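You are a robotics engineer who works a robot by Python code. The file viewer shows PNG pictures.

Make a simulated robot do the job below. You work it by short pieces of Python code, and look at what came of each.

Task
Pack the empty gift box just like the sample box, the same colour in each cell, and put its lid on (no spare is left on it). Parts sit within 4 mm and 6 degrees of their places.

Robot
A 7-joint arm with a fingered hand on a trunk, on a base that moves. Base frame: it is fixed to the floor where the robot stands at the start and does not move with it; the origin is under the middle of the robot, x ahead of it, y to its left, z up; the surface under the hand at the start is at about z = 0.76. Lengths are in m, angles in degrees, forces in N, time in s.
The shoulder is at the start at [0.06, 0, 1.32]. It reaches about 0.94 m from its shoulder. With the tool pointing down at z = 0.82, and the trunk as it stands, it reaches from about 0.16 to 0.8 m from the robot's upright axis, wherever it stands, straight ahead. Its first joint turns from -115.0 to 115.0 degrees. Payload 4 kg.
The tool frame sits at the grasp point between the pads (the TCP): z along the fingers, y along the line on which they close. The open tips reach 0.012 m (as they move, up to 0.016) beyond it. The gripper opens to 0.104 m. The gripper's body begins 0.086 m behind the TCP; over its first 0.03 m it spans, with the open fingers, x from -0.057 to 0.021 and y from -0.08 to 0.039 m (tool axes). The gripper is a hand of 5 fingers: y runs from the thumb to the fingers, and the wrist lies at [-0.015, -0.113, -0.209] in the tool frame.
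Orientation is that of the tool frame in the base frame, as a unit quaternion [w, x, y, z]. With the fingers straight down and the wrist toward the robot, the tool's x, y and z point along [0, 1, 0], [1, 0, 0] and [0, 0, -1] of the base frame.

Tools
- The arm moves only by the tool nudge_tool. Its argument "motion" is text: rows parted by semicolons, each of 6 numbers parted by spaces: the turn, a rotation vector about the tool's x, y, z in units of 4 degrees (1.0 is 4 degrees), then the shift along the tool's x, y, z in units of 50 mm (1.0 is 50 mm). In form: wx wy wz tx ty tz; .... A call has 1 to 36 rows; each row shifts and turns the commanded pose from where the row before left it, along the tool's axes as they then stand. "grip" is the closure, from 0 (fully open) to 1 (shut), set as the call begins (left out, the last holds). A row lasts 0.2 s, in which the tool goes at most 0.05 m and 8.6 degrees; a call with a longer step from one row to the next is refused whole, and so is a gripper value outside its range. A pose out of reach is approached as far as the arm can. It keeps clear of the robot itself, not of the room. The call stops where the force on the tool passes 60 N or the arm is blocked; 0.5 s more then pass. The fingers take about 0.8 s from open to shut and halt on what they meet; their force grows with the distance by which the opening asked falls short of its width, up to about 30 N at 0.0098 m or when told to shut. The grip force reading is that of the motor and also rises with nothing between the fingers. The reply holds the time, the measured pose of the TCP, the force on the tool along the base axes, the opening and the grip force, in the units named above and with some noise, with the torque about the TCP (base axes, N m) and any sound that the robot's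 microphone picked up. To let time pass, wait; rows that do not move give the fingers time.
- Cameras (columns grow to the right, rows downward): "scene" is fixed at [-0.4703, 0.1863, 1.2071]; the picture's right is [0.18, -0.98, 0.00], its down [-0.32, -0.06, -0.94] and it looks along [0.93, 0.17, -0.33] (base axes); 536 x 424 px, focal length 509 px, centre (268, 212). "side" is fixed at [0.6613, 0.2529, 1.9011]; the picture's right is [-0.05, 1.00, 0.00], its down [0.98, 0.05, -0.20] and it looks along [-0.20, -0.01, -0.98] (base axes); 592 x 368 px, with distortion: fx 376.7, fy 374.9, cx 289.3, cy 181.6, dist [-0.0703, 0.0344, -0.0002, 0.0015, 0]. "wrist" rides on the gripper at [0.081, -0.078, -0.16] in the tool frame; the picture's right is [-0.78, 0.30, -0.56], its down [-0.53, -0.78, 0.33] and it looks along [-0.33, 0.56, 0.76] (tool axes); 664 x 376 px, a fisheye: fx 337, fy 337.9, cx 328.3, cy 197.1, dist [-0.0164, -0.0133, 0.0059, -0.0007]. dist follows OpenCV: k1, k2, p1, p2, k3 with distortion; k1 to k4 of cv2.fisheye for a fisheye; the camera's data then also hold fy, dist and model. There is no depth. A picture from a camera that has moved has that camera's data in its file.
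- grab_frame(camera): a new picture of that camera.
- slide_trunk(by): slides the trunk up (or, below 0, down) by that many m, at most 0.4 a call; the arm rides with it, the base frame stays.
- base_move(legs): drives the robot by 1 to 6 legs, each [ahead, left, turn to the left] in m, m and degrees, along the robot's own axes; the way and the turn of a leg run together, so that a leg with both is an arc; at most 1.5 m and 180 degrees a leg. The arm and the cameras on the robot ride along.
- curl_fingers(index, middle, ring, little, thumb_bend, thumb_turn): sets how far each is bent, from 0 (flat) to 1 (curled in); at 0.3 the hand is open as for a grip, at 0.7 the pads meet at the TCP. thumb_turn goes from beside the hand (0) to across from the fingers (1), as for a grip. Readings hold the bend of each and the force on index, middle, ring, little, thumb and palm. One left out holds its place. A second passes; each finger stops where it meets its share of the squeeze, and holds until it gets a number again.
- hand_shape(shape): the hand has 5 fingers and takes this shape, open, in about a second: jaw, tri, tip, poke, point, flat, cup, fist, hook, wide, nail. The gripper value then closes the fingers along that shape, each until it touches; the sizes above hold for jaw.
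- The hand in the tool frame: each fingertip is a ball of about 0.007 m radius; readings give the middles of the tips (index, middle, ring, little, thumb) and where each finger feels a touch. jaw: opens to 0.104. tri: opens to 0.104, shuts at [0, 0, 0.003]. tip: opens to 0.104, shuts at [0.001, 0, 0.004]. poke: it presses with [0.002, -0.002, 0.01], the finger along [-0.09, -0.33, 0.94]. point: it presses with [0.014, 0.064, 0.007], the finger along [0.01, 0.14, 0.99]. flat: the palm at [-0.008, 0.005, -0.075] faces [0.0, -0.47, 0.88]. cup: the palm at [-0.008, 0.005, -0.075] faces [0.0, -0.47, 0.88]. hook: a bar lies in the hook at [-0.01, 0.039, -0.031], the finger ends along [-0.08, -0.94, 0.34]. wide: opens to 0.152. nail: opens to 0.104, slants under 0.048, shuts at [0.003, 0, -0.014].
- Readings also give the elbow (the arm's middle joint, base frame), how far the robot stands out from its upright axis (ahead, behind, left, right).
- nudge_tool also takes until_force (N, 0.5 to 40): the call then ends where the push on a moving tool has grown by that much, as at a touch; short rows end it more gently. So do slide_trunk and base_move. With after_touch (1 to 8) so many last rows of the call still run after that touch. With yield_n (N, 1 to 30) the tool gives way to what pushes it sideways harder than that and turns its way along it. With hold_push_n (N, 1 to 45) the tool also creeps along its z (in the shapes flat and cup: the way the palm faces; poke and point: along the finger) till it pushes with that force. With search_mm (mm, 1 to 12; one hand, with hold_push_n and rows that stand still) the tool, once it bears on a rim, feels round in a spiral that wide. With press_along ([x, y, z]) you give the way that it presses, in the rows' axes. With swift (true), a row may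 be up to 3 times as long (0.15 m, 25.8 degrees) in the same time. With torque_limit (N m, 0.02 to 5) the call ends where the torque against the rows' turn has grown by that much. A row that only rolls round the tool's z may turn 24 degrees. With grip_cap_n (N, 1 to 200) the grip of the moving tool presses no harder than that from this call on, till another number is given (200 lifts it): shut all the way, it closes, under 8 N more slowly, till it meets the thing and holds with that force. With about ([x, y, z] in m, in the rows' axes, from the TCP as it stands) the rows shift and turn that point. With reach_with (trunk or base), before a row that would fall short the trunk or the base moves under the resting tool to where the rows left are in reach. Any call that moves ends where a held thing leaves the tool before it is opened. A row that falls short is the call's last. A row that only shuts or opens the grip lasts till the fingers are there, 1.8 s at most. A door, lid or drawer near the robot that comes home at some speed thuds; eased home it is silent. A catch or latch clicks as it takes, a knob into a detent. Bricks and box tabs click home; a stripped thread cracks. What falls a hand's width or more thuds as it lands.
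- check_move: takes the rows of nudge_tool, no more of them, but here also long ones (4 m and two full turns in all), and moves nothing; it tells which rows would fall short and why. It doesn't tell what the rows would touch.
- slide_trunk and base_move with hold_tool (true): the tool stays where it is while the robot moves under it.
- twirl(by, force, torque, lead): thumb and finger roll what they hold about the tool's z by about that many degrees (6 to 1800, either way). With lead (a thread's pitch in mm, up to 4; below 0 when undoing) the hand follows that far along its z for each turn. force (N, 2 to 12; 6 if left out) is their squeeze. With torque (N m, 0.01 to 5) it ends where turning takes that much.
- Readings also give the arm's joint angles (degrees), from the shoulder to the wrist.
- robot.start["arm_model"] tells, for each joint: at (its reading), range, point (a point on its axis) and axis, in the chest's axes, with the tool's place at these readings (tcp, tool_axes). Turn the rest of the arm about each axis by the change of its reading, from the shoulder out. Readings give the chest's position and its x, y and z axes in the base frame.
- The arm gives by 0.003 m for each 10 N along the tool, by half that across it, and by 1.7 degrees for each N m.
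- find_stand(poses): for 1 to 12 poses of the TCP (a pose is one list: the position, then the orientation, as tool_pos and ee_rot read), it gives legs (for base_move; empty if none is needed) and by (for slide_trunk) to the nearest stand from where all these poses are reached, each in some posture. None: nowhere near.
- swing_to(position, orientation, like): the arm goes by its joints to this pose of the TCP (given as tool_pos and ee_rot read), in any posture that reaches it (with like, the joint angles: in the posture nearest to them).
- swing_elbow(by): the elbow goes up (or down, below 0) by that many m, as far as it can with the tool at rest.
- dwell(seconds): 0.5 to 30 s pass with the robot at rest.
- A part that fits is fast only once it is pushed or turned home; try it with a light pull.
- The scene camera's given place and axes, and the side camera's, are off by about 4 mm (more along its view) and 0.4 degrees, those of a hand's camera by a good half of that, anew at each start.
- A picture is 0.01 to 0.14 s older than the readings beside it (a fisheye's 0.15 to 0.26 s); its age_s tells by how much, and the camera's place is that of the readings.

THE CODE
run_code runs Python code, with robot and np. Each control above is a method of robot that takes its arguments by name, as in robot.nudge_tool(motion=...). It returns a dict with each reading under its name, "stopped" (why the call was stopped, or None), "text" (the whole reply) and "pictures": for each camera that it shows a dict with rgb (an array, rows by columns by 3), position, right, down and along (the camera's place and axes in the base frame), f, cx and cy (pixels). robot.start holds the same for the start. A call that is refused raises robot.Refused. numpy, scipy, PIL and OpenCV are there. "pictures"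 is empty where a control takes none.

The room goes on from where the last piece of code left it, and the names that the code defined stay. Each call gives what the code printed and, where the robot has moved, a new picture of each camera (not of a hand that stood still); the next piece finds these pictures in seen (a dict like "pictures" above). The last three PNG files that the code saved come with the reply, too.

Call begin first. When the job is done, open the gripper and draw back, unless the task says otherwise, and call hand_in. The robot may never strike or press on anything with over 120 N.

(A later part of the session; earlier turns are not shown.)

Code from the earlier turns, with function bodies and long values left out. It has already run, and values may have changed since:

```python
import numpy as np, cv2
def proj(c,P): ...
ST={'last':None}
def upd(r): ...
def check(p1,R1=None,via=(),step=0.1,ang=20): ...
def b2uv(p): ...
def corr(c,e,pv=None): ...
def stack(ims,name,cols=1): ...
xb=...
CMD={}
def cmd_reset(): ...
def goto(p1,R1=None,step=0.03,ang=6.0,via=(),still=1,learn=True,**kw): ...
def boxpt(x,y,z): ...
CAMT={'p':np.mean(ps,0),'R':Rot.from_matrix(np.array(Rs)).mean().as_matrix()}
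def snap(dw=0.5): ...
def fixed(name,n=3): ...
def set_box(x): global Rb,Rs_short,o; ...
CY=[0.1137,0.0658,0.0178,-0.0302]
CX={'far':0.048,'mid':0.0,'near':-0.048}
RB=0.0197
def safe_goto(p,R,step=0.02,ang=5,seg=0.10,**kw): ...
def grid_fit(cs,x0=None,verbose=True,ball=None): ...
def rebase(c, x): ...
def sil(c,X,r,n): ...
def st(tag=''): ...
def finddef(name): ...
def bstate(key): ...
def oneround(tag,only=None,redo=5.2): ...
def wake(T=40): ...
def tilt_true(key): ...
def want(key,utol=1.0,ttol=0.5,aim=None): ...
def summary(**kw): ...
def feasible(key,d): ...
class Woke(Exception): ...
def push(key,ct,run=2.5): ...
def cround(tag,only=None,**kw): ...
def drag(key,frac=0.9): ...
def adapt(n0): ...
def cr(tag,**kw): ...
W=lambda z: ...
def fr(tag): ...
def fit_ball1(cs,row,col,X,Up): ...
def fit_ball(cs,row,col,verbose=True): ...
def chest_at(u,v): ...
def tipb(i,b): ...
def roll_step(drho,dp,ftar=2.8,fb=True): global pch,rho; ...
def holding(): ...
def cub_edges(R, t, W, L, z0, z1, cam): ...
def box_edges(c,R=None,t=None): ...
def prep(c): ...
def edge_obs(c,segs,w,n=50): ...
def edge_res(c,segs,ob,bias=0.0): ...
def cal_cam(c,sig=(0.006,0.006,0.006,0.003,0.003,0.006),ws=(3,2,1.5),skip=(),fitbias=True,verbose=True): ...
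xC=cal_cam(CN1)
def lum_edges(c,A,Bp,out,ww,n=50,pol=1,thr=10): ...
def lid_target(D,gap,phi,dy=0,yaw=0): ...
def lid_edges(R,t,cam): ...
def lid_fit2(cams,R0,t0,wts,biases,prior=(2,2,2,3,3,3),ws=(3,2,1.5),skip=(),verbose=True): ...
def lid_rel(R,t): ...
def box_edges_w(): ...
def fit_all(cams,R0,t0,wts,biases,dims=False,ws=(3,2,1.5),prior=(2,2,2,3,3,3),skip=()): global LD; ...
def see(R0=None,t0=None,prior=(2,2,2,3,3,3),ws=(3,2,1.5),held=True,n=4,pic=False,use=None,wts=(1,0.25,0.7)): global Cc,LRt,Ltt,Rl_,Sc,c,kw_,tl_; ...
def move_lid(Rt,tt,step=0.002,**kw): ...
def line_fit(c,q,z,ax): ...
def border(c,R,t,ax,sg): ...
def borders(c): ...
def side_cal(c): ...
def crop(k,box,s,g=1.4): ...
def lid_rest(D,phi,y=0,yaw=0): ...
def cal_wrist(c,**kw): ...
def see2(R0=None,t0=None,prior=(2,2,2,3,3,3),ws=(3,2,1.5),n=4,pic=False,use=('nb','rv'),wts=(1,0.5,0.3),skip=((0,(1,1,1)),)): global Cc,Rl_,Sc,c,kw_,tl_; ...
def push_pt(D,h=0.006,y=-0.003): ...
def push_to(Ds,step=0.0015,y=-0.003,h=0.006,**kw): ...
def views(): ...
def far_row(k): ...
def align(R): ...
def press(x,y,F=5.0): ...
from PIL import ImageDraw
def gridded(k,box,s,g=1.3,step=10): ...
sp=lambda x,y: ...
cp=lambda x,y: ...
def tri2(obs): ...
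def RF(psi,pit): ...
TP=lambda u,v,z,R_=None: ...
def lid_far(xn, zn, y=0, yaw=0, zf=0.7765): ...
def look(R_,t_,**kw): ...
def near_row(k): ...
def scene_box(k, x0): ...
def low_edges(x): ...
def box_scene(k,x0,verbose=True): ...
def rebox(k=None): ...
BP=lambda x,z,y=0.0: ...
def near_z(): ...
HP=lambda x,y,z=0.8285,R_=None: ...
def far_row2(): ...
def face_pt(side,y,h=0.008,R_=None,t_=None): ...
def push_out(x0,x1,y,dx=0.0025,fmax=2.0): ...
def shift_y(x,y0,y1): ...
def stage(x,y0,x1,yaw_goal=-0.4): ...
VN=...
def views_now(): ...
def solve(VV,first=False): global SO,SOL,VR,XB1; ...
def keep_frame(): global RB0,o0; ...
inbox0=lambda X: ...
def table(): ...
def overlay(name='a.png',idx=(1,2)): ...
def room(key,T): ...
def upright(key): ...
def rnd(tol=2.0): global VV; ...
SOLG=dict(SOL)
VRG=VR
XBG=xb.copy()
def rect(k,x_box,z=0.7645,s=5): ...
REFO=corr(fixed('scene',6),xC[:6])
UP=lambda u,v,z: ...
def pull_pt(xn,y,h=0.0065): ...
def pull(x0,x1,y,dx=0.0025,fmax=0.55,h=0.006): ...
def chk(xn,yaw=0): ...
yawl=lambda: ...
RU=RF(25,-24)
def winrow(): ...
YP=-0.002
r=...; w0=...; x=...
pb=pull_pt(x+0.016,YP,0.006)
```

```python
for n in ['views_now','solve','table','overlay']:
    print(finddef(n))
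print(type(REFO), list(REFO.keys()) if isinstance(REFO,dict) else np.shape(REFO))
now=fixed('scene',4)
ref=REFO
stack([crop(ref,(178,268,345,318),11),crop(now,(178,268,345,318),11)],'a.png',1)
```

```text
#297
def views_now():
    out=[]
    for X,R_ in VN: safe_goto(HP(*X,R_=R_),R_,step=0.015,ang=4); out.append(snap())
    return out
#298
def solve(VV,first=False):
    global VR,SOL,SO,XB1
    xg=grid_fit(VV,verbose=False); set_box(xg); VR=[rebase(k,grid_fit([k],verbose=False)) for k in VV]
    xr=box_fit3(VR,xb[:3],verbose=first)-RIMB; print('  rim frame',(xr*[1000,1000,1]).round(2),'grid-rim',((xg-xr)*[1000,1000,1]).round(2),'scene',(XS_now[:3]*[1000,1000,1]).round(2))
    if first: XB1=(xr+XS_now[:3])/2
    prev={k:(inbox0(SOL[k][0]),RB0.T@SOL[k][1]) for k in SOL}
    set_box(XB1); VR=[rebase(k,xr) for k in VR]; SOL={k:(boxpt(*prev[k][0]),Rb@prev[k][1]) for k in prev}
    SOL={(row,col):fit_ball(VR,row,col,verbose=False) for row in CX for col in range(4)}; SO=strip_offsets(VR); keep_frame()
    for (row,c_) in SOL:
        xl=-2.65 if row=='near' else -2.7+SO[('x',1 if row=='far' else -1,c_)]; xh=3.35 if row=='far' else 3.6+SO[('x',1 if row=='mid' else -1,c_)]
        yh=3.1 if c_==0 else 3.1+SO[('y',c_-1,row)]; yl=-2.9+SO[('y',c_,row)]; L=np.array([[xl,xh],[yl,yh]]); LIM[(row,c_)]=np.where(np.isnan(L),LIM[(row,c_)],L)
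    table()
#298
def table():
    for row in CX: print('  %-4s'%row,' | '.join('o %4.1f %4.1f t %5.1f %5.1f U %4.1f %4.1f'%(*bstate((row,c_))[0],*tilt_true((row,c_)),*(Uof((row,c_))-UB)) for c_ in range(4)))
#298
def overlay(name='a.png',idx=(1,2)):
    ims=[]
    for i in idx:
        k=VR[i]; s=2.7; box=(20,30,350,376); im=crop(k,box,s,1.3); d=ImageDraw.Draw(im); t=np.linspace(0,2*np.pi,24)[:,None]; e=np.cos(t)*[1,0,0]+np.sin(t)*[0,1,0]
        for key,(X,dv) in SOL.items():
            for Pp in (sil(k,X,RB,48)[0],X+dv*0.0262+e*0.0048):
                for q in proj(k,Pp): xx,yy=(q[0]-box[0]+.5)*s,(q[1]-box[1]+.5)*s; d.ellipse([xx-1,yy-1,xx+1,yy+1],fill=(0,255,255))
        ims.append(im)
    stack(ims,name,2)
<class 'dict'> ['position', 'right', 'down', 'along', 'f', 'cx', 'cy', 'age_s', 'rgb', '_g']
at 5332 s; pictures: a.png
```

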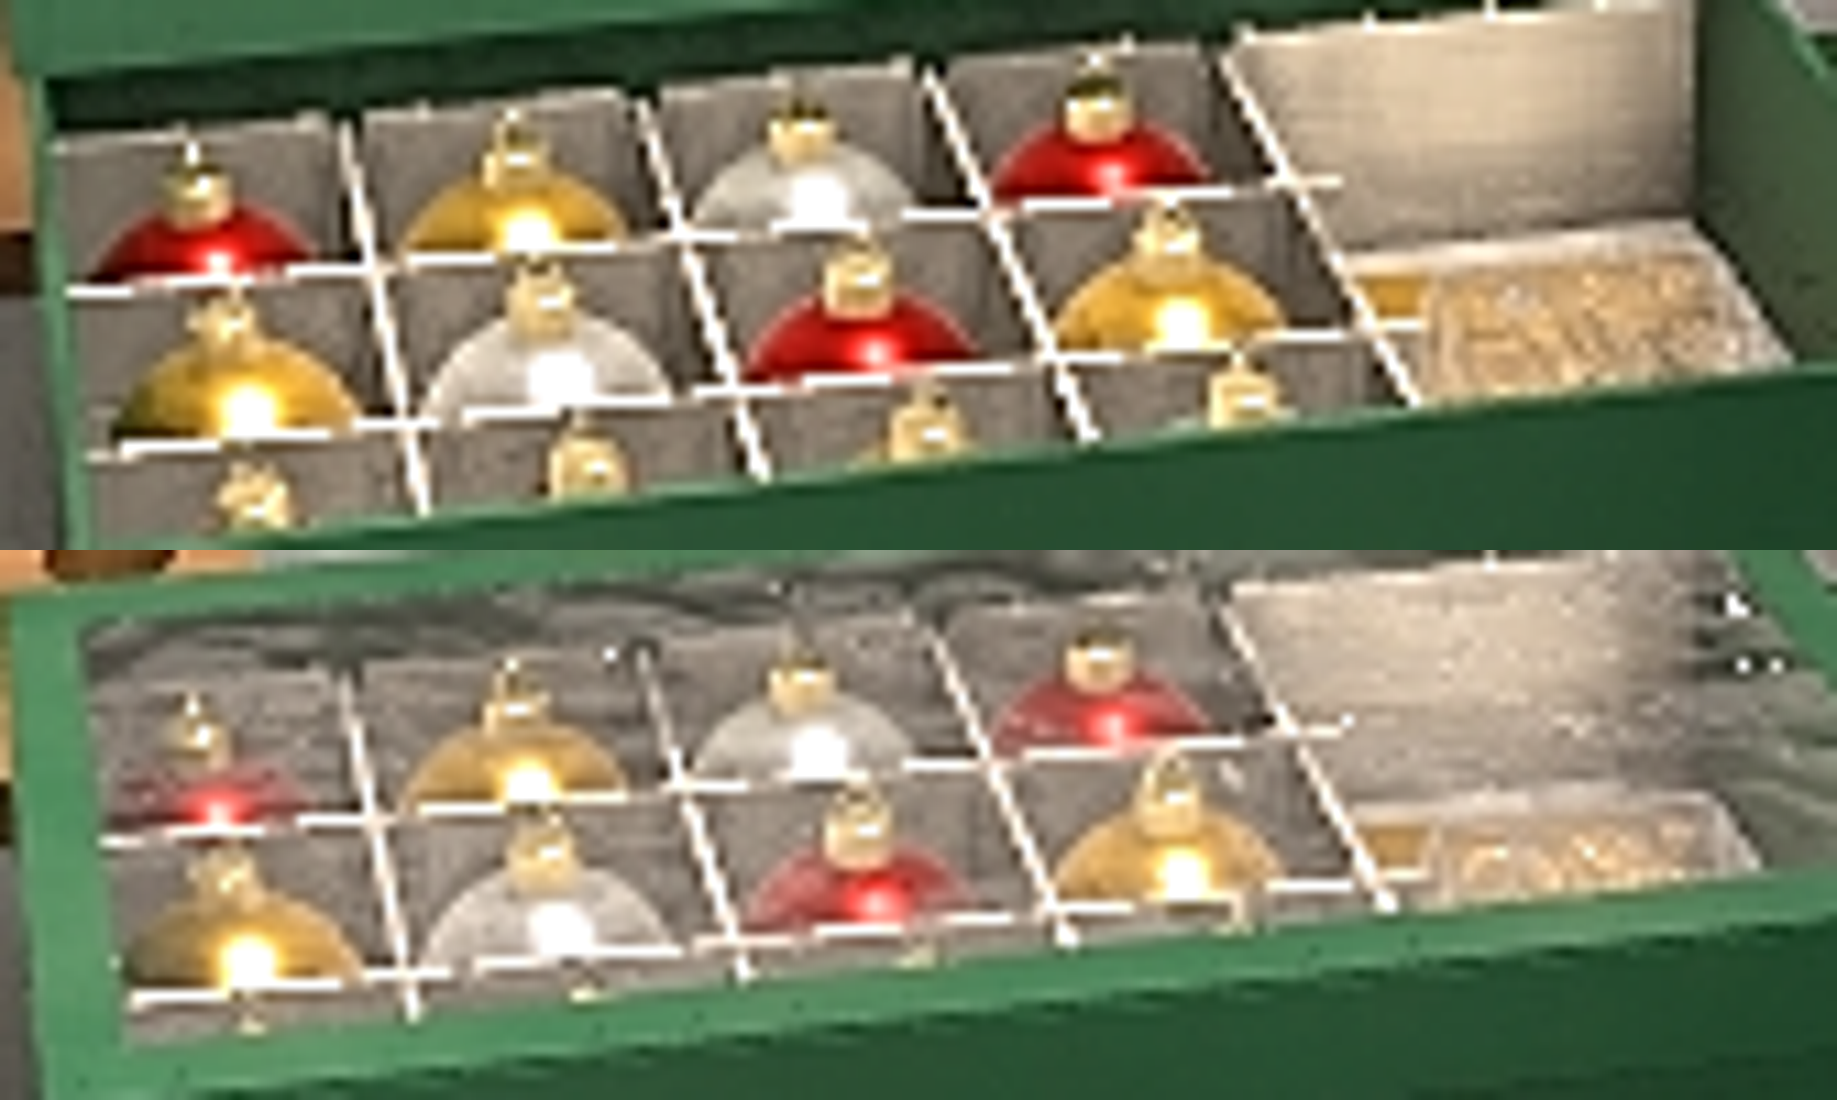

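```python
for n in ['HP','safe_goto','check','fit_ball','rebase','snap','hm_point']:
    print(finddef(n))
for X,R_ in VN:
    p=HP(*X,R_=R_); print(X,(np.array(b2uv(p))*1000).round(0),R_.round(2).tolist())
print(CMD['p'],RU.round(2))
```

```text
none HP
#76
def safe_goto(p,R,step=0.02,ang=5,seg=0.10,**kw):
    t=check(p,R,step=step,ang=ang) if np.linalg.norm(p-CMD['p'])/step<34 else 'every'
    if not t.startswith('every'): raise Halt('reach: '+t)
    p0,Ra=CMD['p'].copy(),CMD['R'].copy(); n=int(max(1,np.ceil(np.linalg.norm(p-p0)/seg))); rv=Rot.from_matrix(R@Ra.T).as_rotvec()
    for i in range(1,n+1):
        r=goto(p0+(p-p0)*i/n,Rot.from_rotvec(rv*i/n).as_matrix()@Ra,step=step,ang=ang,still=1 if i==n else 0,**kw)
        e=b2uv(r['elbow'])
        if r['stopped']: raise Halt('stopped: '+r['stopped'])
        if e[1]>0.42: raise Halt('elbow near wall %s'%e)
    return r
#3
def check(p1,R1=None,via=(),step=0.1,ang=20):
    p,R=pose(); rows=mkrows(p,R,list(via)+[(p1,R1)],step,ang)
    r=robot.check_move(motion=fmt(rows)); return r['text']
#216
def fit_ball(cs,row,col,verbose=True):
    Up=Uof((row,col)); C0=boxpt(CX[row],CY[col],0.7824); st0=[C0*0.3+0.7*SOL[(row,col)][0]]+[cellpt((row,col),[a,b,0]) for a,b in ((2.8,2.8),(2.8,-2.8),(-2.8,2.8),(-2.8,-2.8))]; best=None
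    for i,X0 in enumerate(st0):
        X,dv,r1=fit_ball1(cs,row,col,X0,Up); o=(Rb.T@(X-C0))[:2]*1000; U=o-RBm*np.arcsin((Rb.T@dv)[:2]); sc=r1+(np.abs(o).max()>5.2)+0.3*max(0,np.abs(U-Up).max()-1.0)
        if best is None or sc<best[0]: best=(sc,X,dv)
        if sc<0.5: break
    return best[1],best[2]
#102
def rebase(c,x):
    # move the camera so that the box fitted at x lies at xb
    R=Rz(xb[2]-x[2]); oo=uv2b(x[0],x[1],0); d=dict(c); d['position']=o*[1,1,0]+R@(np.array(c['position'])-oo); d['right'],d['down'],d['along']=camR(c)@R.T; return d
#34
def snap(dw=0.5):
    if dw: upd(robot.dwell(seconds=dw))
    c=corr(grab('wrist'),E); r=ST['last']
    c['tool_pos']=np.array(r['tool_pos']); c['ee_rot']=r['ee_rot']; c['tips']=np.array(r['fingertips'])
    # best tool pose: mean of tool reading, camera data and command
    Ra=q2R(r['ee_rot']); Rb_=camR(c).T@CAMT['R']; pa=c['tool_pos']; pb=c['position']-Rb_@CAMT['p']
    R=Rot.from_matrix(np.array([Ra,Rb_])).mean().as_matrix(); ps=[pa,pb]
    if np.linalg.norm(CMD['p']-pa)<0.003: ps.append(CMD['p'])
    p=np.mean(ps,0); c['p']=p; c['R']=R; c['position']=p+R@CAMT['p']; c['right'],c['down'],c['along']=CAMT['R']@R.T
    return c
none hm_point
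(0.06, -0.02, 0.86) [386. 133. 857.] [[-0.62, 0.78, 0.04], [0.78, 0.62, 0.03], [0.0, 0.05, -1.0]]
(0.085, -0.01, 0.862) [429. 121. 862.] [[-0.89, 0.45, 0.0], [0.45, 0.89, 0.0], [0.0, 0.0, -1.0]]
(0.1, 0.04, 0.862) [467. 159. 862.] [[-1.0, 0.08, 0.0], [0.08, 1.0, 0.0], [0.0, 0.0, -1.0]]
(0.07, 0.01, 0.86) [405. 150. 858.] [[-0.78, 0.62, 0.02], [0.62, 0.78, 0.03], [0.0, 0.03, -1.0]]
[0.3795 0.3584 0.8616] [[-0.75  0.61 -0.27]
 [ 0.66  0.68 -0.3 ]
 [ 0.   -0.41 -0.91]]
at 5332 s; pictures: none, as the robot has not moved
```

```python
safe_goto(CMD['p']+np.array([0,0,0.07]),RU,step=0.02)
upd(robot.hand_shape(shape='point')); cmd_reset()
X,R_=VN[2]; 
safe_goto(HP(*X,R_=R_)+np.array([0,0,0.06]),R_,step=0.015,ang=4)
VF=[]
for i in (2,1,3,0):
    X,R_=VN[i]; safe_goto(HP(*X,R_=R_)+np.array([0,0,0.004]),R_,step=0.012,ang=4); VF.append(snap()); print(ST['last']['joint angles'],ST['last']['finger forces'])
safe_goto(CMD['p']+np.array([0,0,0.06]),CMD['R'],step=0.02)
stack([crop(k,(0,0,420,376),2.2,1.3) for k in VF],'a.png',2)
```

```text
[-16.1, 74.6, 37.2, 87.3, -43.6, 4.0, -21.0] [0.0, 0.1, 0.0, 0.0, 0.1, 0.1]
[-35.1, 62.9, 10.3, 102.9, -19.1, -20.4, -6.4] [0.0, 0.0, 0.0, 0.0, 0.0, 0.0]
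[-50.5, 62.7, 2.3, 106.7, 3.7, -28.7, -4.8] [0.0, 0.0, 0.1, 0.1, 0.0, 0.0]
[-57.8, 62.6, -1.6, 111.2, 19.7, -33.8, -1.4] [0.0, 0.1, 0.0, 0.1, 0.0, 0.0]
at 5347 s; pictures: scene, wrist, side, a.png
```

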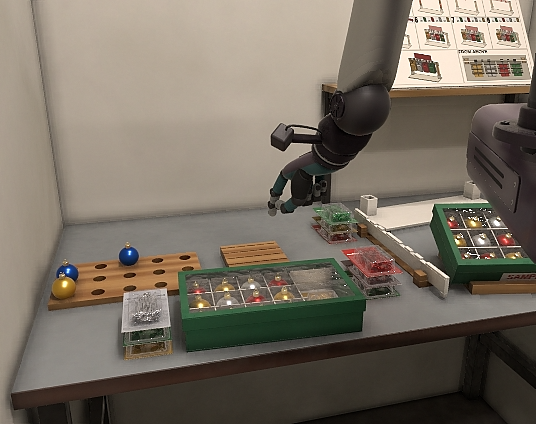

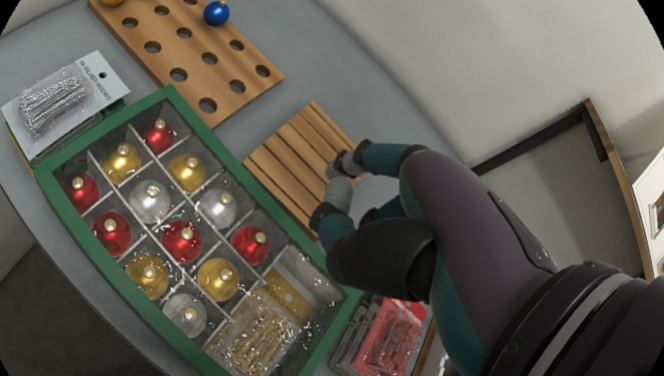

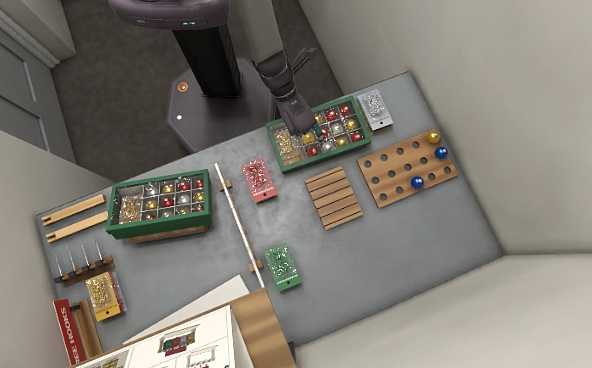

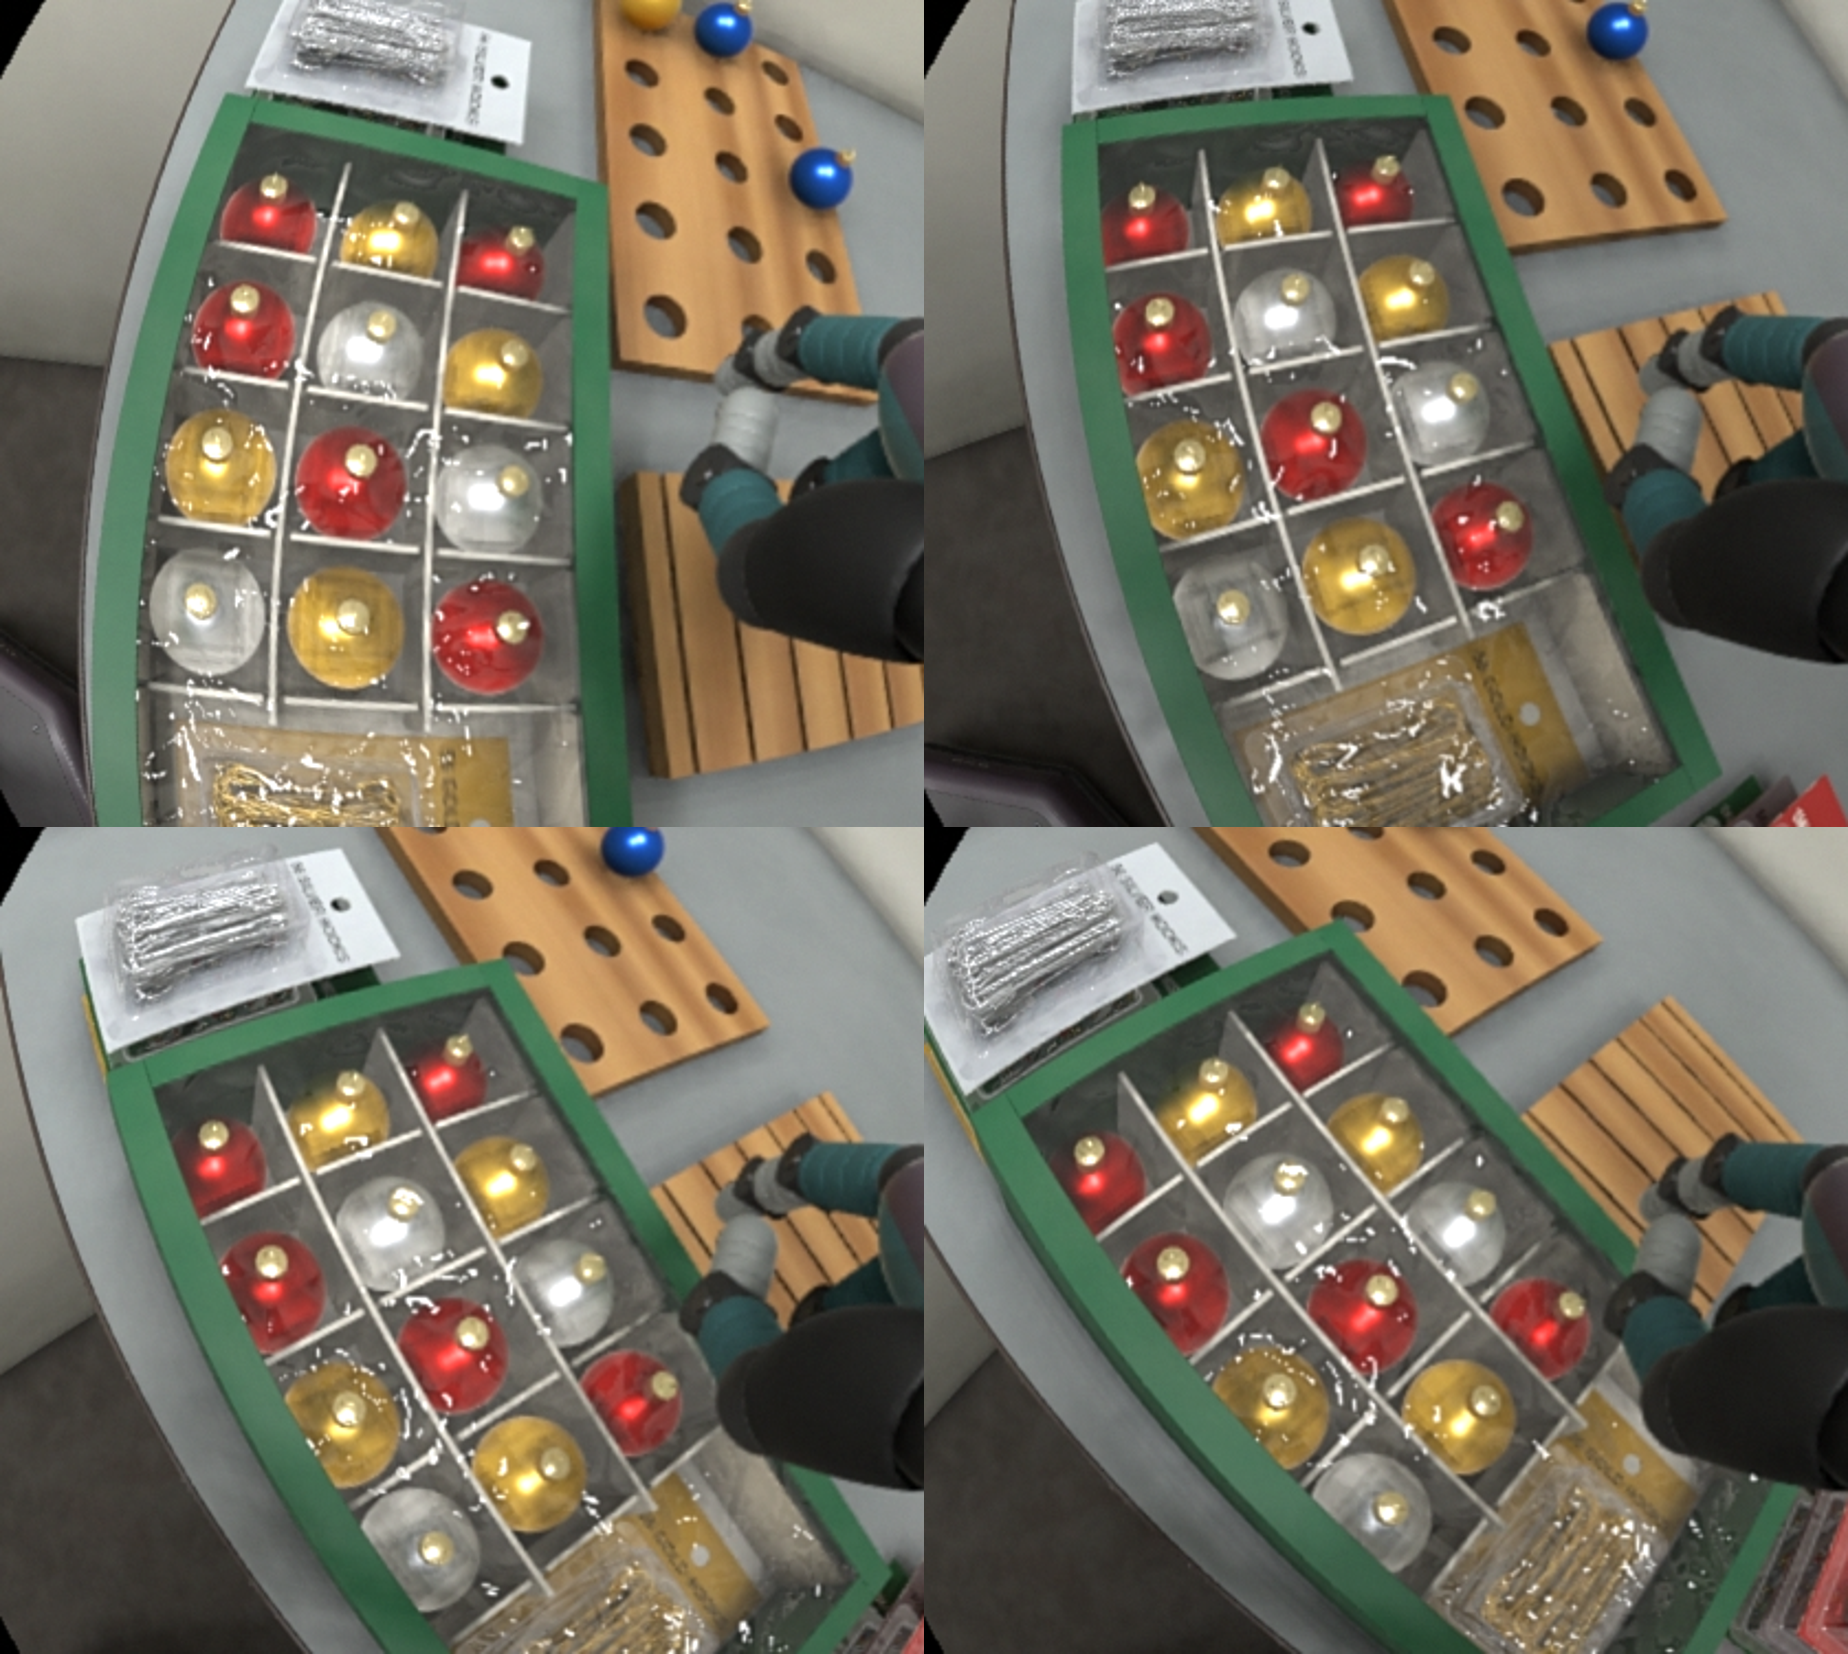

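```python
xb_keep=np.array(xb).copy()
set_box(XBG); SOL=dict(SOLG); print('before closing:'); table()
xg_old=grid_fit(VRG,verbose=False); print(np.array(xg_old),np.array(XBG))
set_box(xg_old)
VR=[rebase(k,grid_fit([k],verbose=False)) for k in VF]
print('grid again',np.array(grid_fit(VR,verbose=False)))
set_box(XBG)
overlay('a.png',(0,2))
SOL_new={(row,col):fit_ball(VR,row,col,verbose=False) for row in CX for col in range(4)}
SOL=SOL_new; print('now:'); table()
for k in SOL: print(k,'dpos %.1f mm dang %.1f'%(np.linalg.norm(SOL[k][0]-SOLG[k][0])*1000,np.degrees(np.arccos(np.clip(SOL[k][1]@SOLG[k][1],-1,1)))))
```

```text
before closing:
  far  o  1.4  2.4 t  -0.2  -1.2 U  1.1  2.5 | o  1.2  0.3 t   0.5  -1.3 U  0.6  0.4 | o  1.8  1.6 t   1.8   0.2 U  0.7  1.2 | o  1.4  1.3 t   0.4   1.3 U  0.8  0.5
  mid  o  2.7  0.5 t   1.7   0.5 U  1.7 -0.0 | o  1.4  1.5 t  -0.6  -0.1 U  1.1  1.1 | o -0.4  1.7 t  -0.3   0.7 U -0.7  1.1 | o -0.1  1.6 t  -0.9   1.3 U -0.2  0.8
  near o -0.3  0.5 t  -0.6   0.1 U -0.5  0.1 | o  0.7  1.3 t  -0.5   1.1 U  0.4  0.6 | o  0.6  0.5 t   0.2   0.5 U  0.0 -0.0 | o  0.2  2.0 t   0.1  -0.1 U -0.3  1.6
[ 0.3836  0.1847 -1.9067] [ 0.3832  0.1837 -1.6065  0.1481  0.2742  0.8169 -0.0001  0.7621]
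grid again [ 0.3836  0.1847 -1.9024]
now:
  far  o -0.5  4.0 t   3.7  -4.6 U -2.2  5.2 | o  1.0  0.1 t   0.9  -0.9 U  0.3  0.1 | o  1.7  1.6 t   1.9   0.4 U  0.6  1.2 | o  1.3  1.4 t   0.6   1.3 U  0.6  0.6
  mid  o  2.6  0.4 t   1.6   0.7 U  1.6 -0.2 | o  1.4  1.5 t  -0.8  -0.0 U  1.2  1.2 | o -0.5  1.7 t  -0.1   0.7 U -1.0  1.1 | o -0.1  1.6 t  -1.0   1.5 U -0.2  0.7
  near o -0.2  0.2 t  -0.8   0.7 U -0.4 -0.4 | o  0.8  1.3 t  -0.7   1.0 U  0.6  0.6 | o  0.6  0.5 t   0.1   0.5 U  0.1 -0.0 | o  0.4  1.9 t  -0.3   0.1 U  0.0  1.5
('far', 0) dpos 2.5 mm dang 5.2
('far', 1) dpos 0.3 mm dang 0.5
('far', 2) dpos 0.1 mm dang 0.3
('far', 3) dpos 0.1 mm dang 0.2
('mid', 0) dpos 0.1 mm dang 0.2
('mid', 1) dpos 0.1 mm dang 0.2
('mid', 2) dpos 0.1 mm dang 0.2
('mid', 3) dpos 0.0 mm dang 0.2
('near', 0) dpos 0.3 mm dang 0.6
('near', 1) dpos 0.1 mm dang 0.2
('near', 2) dpos 0.1 mm dang 0.1
('near', 3) dpos 0.2 mm dang 0.5
at 5347 s; pictures: a.png
```

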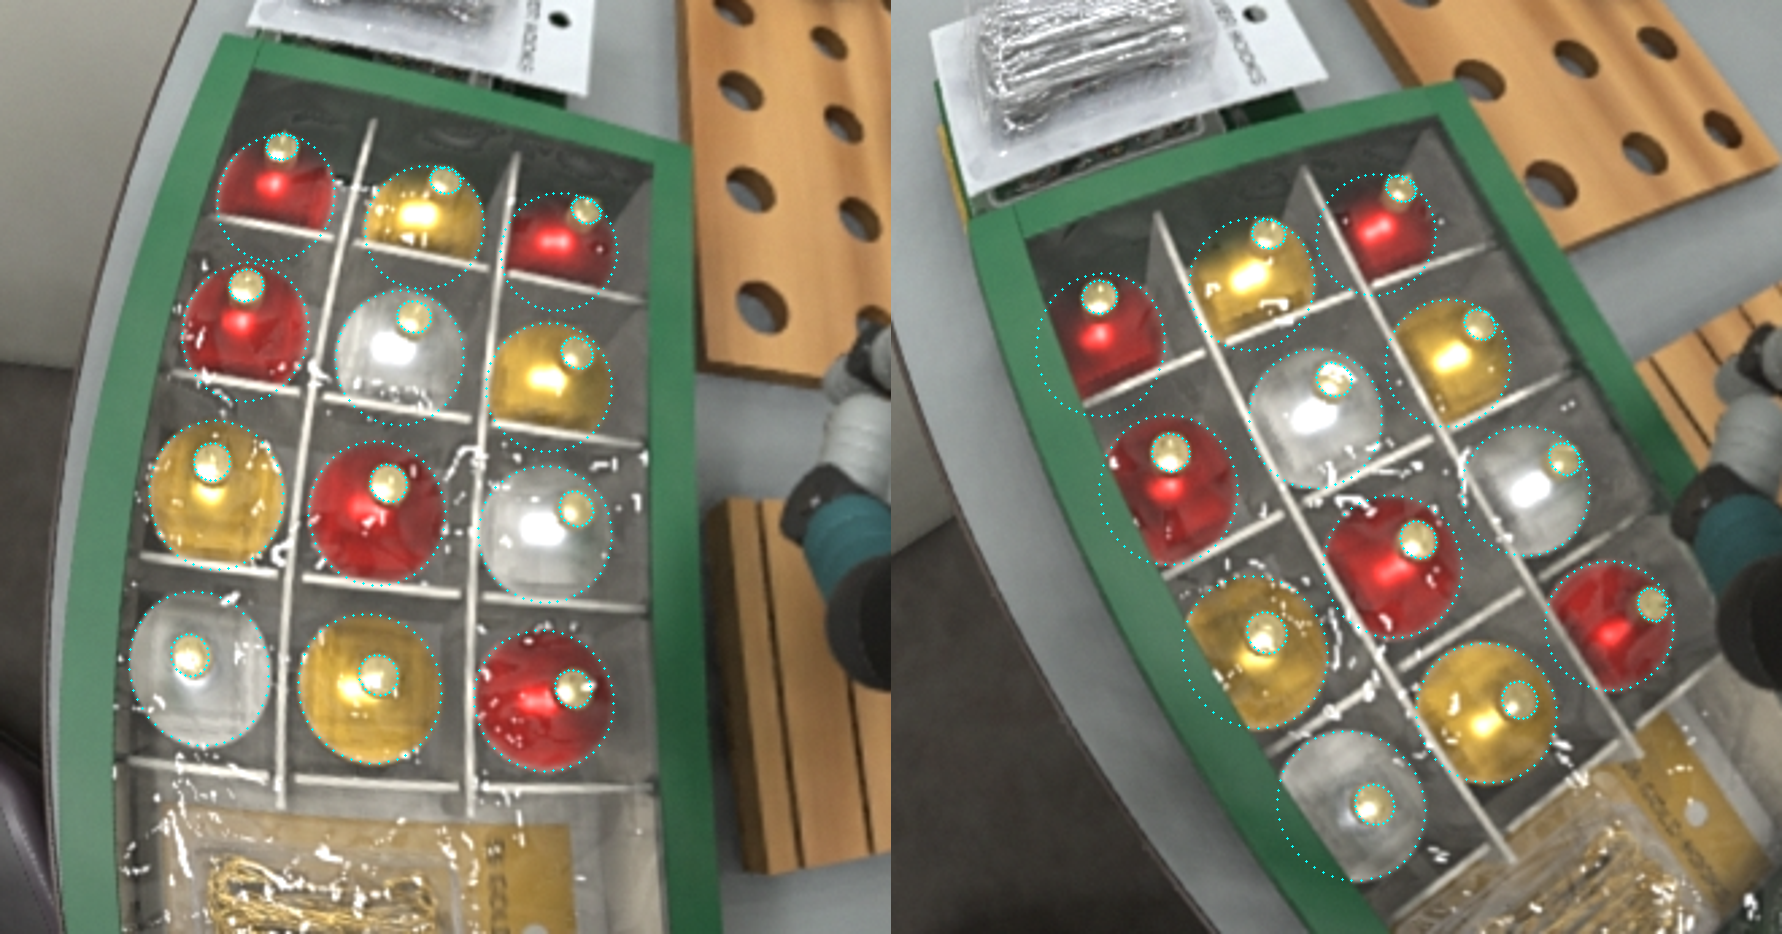

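```python
print(CAMT['p'])
VF2=[]
C0=boxpt(CX['far'],CY[0],0.7824)
R_=VN[3][1]
safe_goto(CMD['p']+np.array([0,0,0.01]),R_,step=0.02,ang=4)
for off in [(0.0,-0.03),(0.0,0.0),(-0.03,0.0)]:
    for R_ in (RU,):
        cam=boxpt(CX['far']+off[0],CY[0]+off[1],0)
        p=cam-R_@CAMT['p']; p[2]=0.872
        print((np.array(b2uv(p))*1000).round(0),check(p,R_)[:80])
```

```text
[ 0.083  -0.078  -0.1641]
[473. 193. 872.] every row is in reach
fingertips at the last pose, as now bent (base frame): [[0
[474. 223. 872.] every row is in reach
fingertips at the last pose, as now bent (base frame): [[0
[444. 223. 872.] every row is in reach
fingertips at the last pose, as now bent (base frame): [[0
at 5348 s; pictures: scene, wrist, side
```

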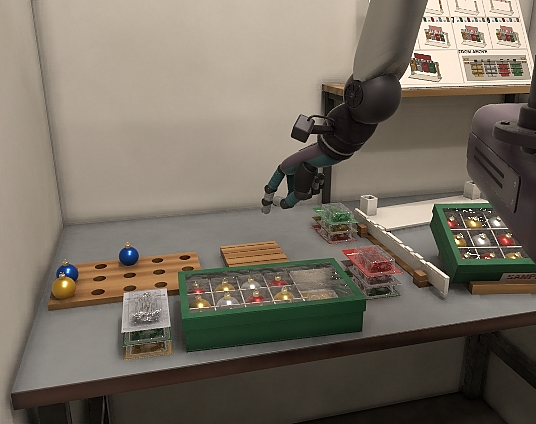

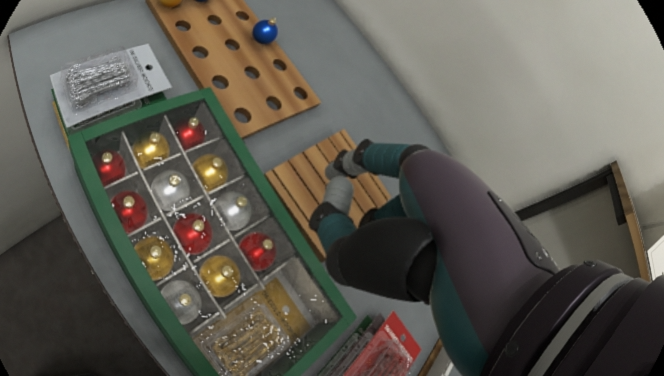

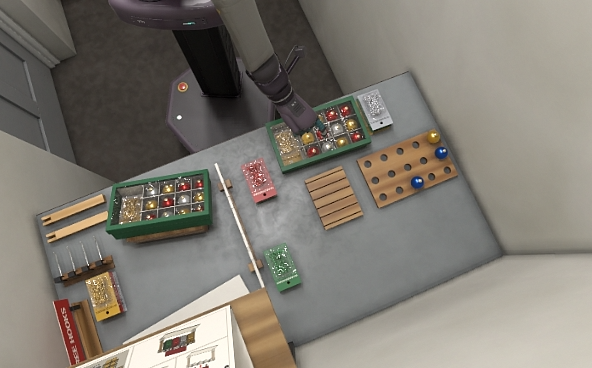

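```python
def cam_over(off,z): 
    p=boxpt(CX['far']+off[0],CY[0]+off[1],0)-RU@CAMT['p']; p[2]=z; return p
safe_goto(cam_over((0,-0.03),0.94),RU,step=0.015,ang=4)
VF2=[]
for off in [(0.0,-0.03),(0.02,0.0),(0.0,0.025),(-0.025,0.0)]:
    safe_goto(cam_over(off,0.886),RU,step=0.012,ang=4); VF2.append(snap()); print(np.array(ST['last']['fingertips'])[0],ST['last']['joint angles'])
safe_goto(CMD['p']+np.array([0,0,0.06]),RU,step=0.02)
set_box(xg_old); VR2=[rebase(k,grid_fit([k],verbose=False)) for k in VF2]; set_box(XBG)
SOL=dict(SOLG)
res=fit_ball(VR2,'far',0,verbose=False); print('dpos %.2f dang %.2f'%(np.linalg.norm(res[0]-SOLG[('far',0)][0])*1000,np.degrees(np.arccos(np.clip(res[1]@SOLG[('far',0)][1],-1,1)))))
SOL[('far',0)]=res; print(bstate(('far',0)),tilt_true(('far',0)))
ims=[]
for k in VR2:
    q0=proj(k,SOLG[('far',0)][0][None])[0]; box=(int(q0[0])-45,int(q0[1])-45,int(q0[0])+45,int(q0[1])+45); s=8; im=crop(k,box,s,1.7); d=ImageDraw.Draw(im)
    t=np.linspace(0,2*np.pi,24)[:,None]; e=np.cos(t)*[1,0,0]+np.sin(t)*[0,1,0]
    for (X,dv),colr in ((SOLG[('far',0)],(0,255,255)),(SOL_new[('far',0)],(255,255,0))):
        for Pp in (sil(k,X,RB,48)[0],X+dv*0.0262+e*0.0048):
            for q in proj(k,Pp): xx,yy=(q[0]-box[0]+.5)*s,(q[1]-box[1]+.5)*s; d.ellipse([xx-2,yy-2,xx+2,yy+2],fill=colr)
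    ims.append(im)
stack(ims,'a.png',2)
```

```text
[ 0.014   0.0624 -0.0006] [-56.5, 67.8, -5.9, 70.7, 8.1, 28.7, -0.2]
[ 0.014   0.0624 -0.0006] [-57.9, 71.7, -6.7, 61.2, 7.8, 34.4, 2.1]
[ 0.014   0.0624 -0.0006] [-61.5, 71.5, -7.5, 61.9, 7.8, 34.0, 5.5]
[ 0.014   0.0624 -0.0006] [-61.0, 67.1, -6.7, 72.2, 7.7, 28.1, 4.2]
dpos 0.95 dang 4.63
(array([1.0237, 1.5541]), array([0.0518, 0.0469])) [2.5676 2.536 ]
at 5359 s; pictures: scene, wrist, side, a.png
```

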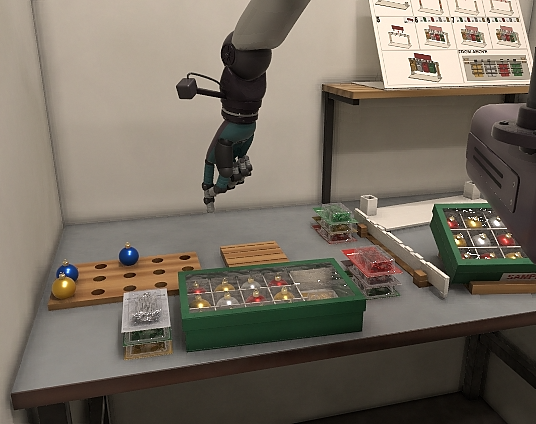

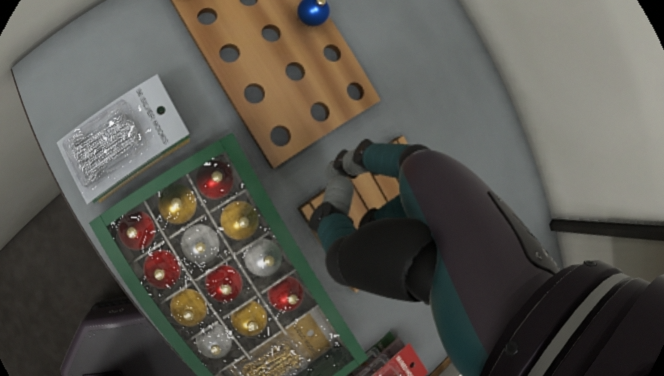

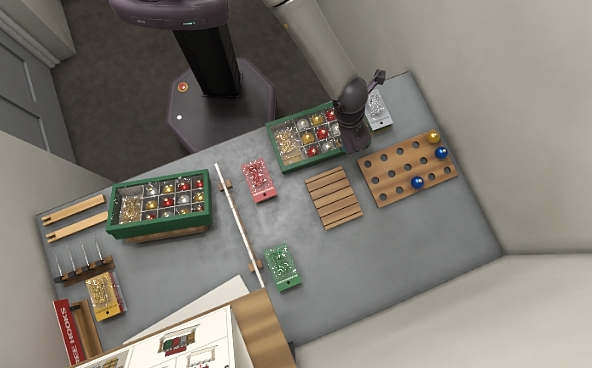

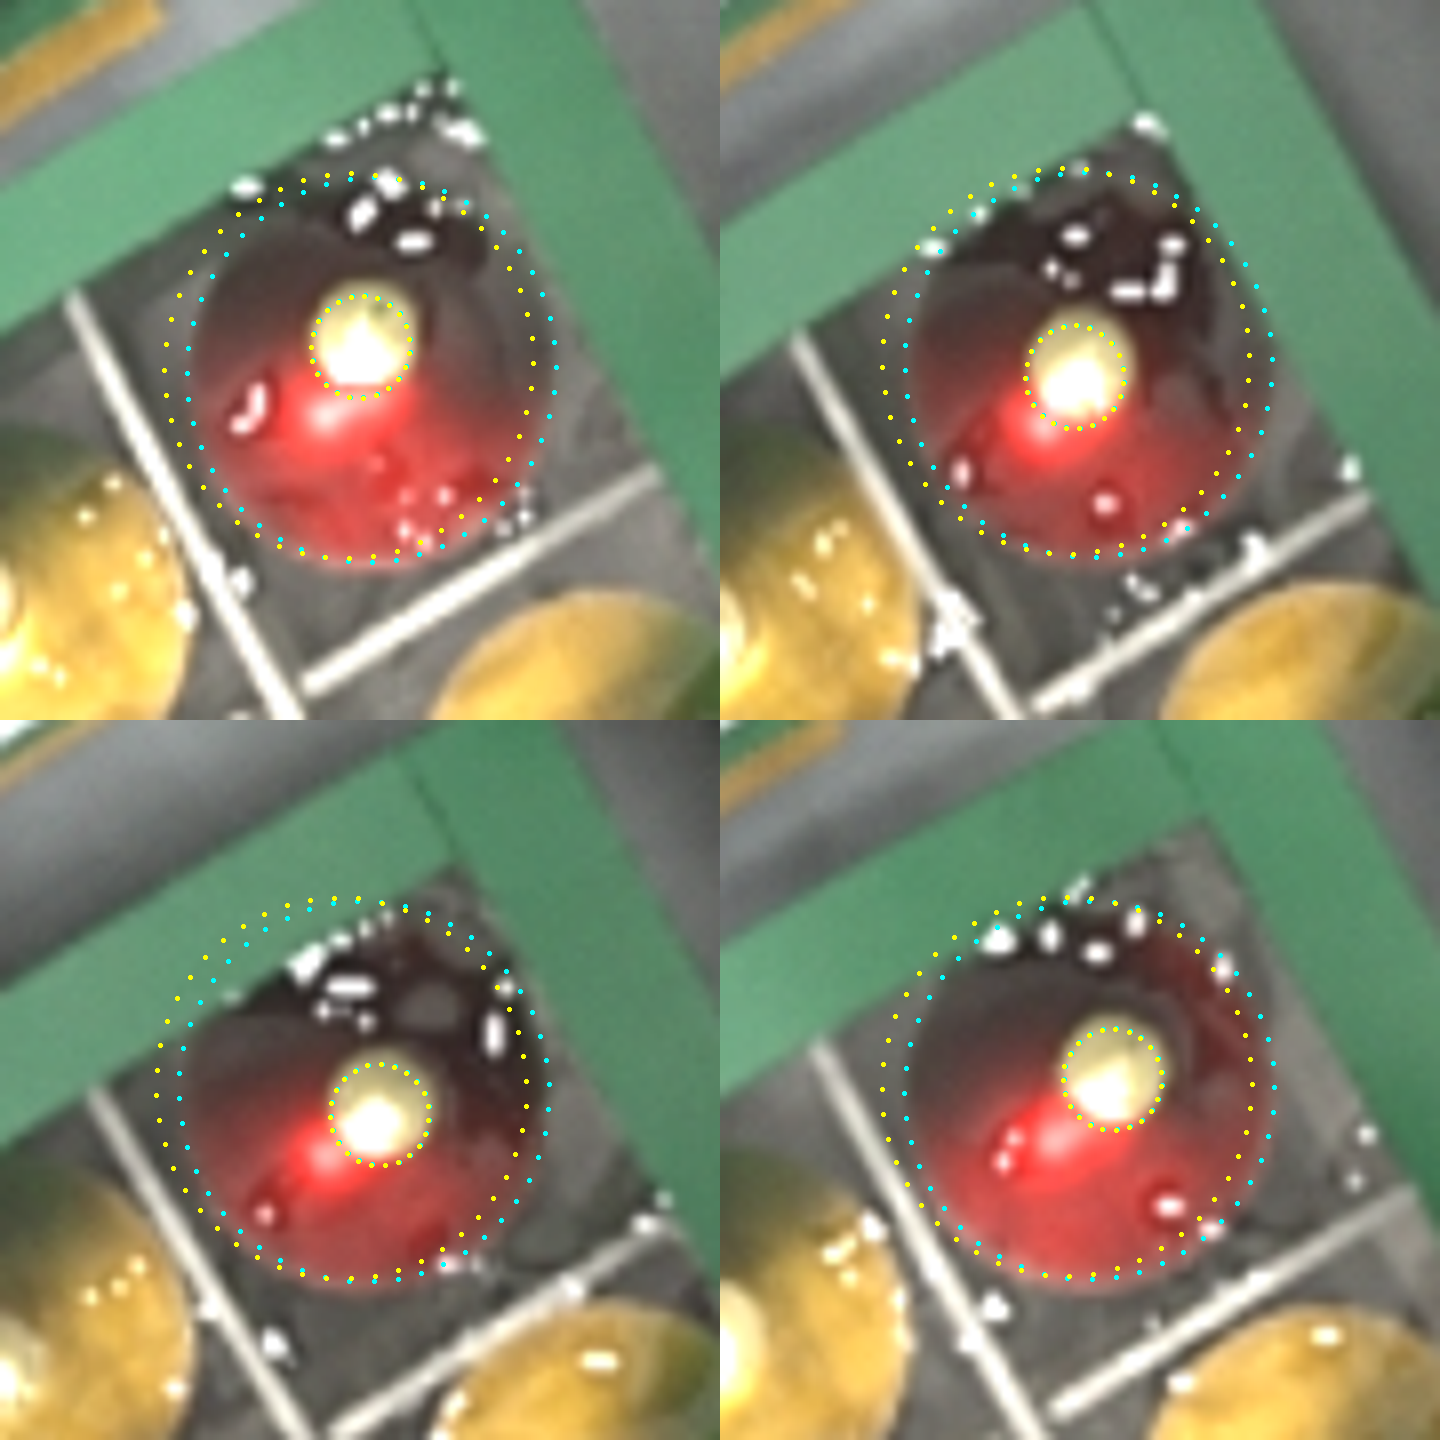

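```python
SOL=dict(SOLG)
S2={(row,col):fit_ball(VR2,row,col,verbose=False) for row in CX for col in range(4)}
S3={(row,col):fit_ball(list(VR2)+list(VR)+list(VRG),row,col,verbose=False) for row in CX for col in range(4)}
SOL=S2; print('overhead set only'); table()
SOL=S3; print('all views'); table()
print('max off %.1f mm, max tilt %.1f deg'%(max(np.linalg.norm(bstate(k)[0]) for k in SOL),max(np.linalg.norm(tilt_true(k)) for k in SOL)))
```

```text
overhead set only
  far  o  1.0  1.6 t   2.6   2.5 U -0.3  0.3 | o  1.5  0.6 t  -5.8   4.1 U  3.1 -1.2 | o  2.0  1.8 t   3.0   2.0 U  0.5  0.7 | o  1.1  1.2 t   2.5   1.7 U -0.2  0.3
  mid  o  2.7  0.5 t  -3.7  -3.7 U  3.5  1.4 | o  1.5  1.6 t   0.5   1.1 U  0.9  0.9 | o -0.6  1.6 t   0.7   1.3 U -1.3  0.8 | o -0.1  1.4 t   0.7   1.8 U -0.8  0.4
  near o -0.5  0.7 t   0.3   1.0 U -1.0  0.0 | o  0.5  1.3 t   0.4   2.1 U -0.1  0.2 | o  0.4  0.4 t   0.7   0.7 U -0.3 -0.2 | o -0.2  1.5 t  -0.4  -0.1 U -0.5  1.2
all views
  far  o  1.1  1.8 t   1.1   1.0 U  0.3  1.1 | o  1.4  0.5 t   0.5  -1.3 U  0.7  0.6 | o  1.8  1.6 t   2.8   0.8 U  0.4  1.0 | o  1.2  1.4 t   1.3   1.3 U  0.3  0.6
  mid  o  2.7  0.4 t   1.8   0.7 U  1.6 -0.2 | o  1.4  1.5 t  -0.0   0.6 U  1.0  1.0 | o -0.5  1.7 t   0.1   0.7 U -1.0  1.1 | o -0.1  1.6 t  -0.7   1.4 U -0.3  0.7
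  near o -0.3  0.6 t  -0.2   0.3 U -0.7  0.1 | o  0.7  1.3 t  -0.3   1.4 U  0.3  0.4 | o  0.6  0.5 t   0.3   0.5 U  0.0 -0.0 | o  0.3  1.9 t   0.0  -0.0 U -0.2  1.6
max off 2.7 mm, max tilt 2.9 deg
at 5359 s; pictures: none, as the robot has not moved
```

```python
ims=[]
for key in (('far',1),('mid',0)):
  for k in (VR2[0],VR2[2],VR[0],VR[2]):
    q0=proj(k,SOLG[key][0][None])[0]; box=(int(q0[0])-34,int(q0[1])-34,int(q0[0])+34,int(q0[1])+34); s=7; im=crop(k,box,s,0.9); d=ImageDraw.Draw(im)
    t=np.linspace(0,2*np.pi,16)[:,None]; e=np.cos(t)*[1,0,0]+np.sin(t)*[0,1,0]
    for (X,dv),colr in ((S3[key],(0,255,255)),(S2[key],(255,0,255))):
        for Pp in ([sil(k,X,RB,48)[0]] if colr[0]==0 else [])+[X+dv*0.0262+e*0.0048]:
            for q in proj(k,Pp): xx,yy=(q[0]-box[0]+.5)*s,(q[1]-box[1]+.5)*s; d.ellipse([xx-1.5,yy-1.5,xx+1.5,yy+1.5],fill=colr)
    ims.append(im)
stack(ims,'a.png',4)
```

```text
at 5359 s; pictures: a.png
```

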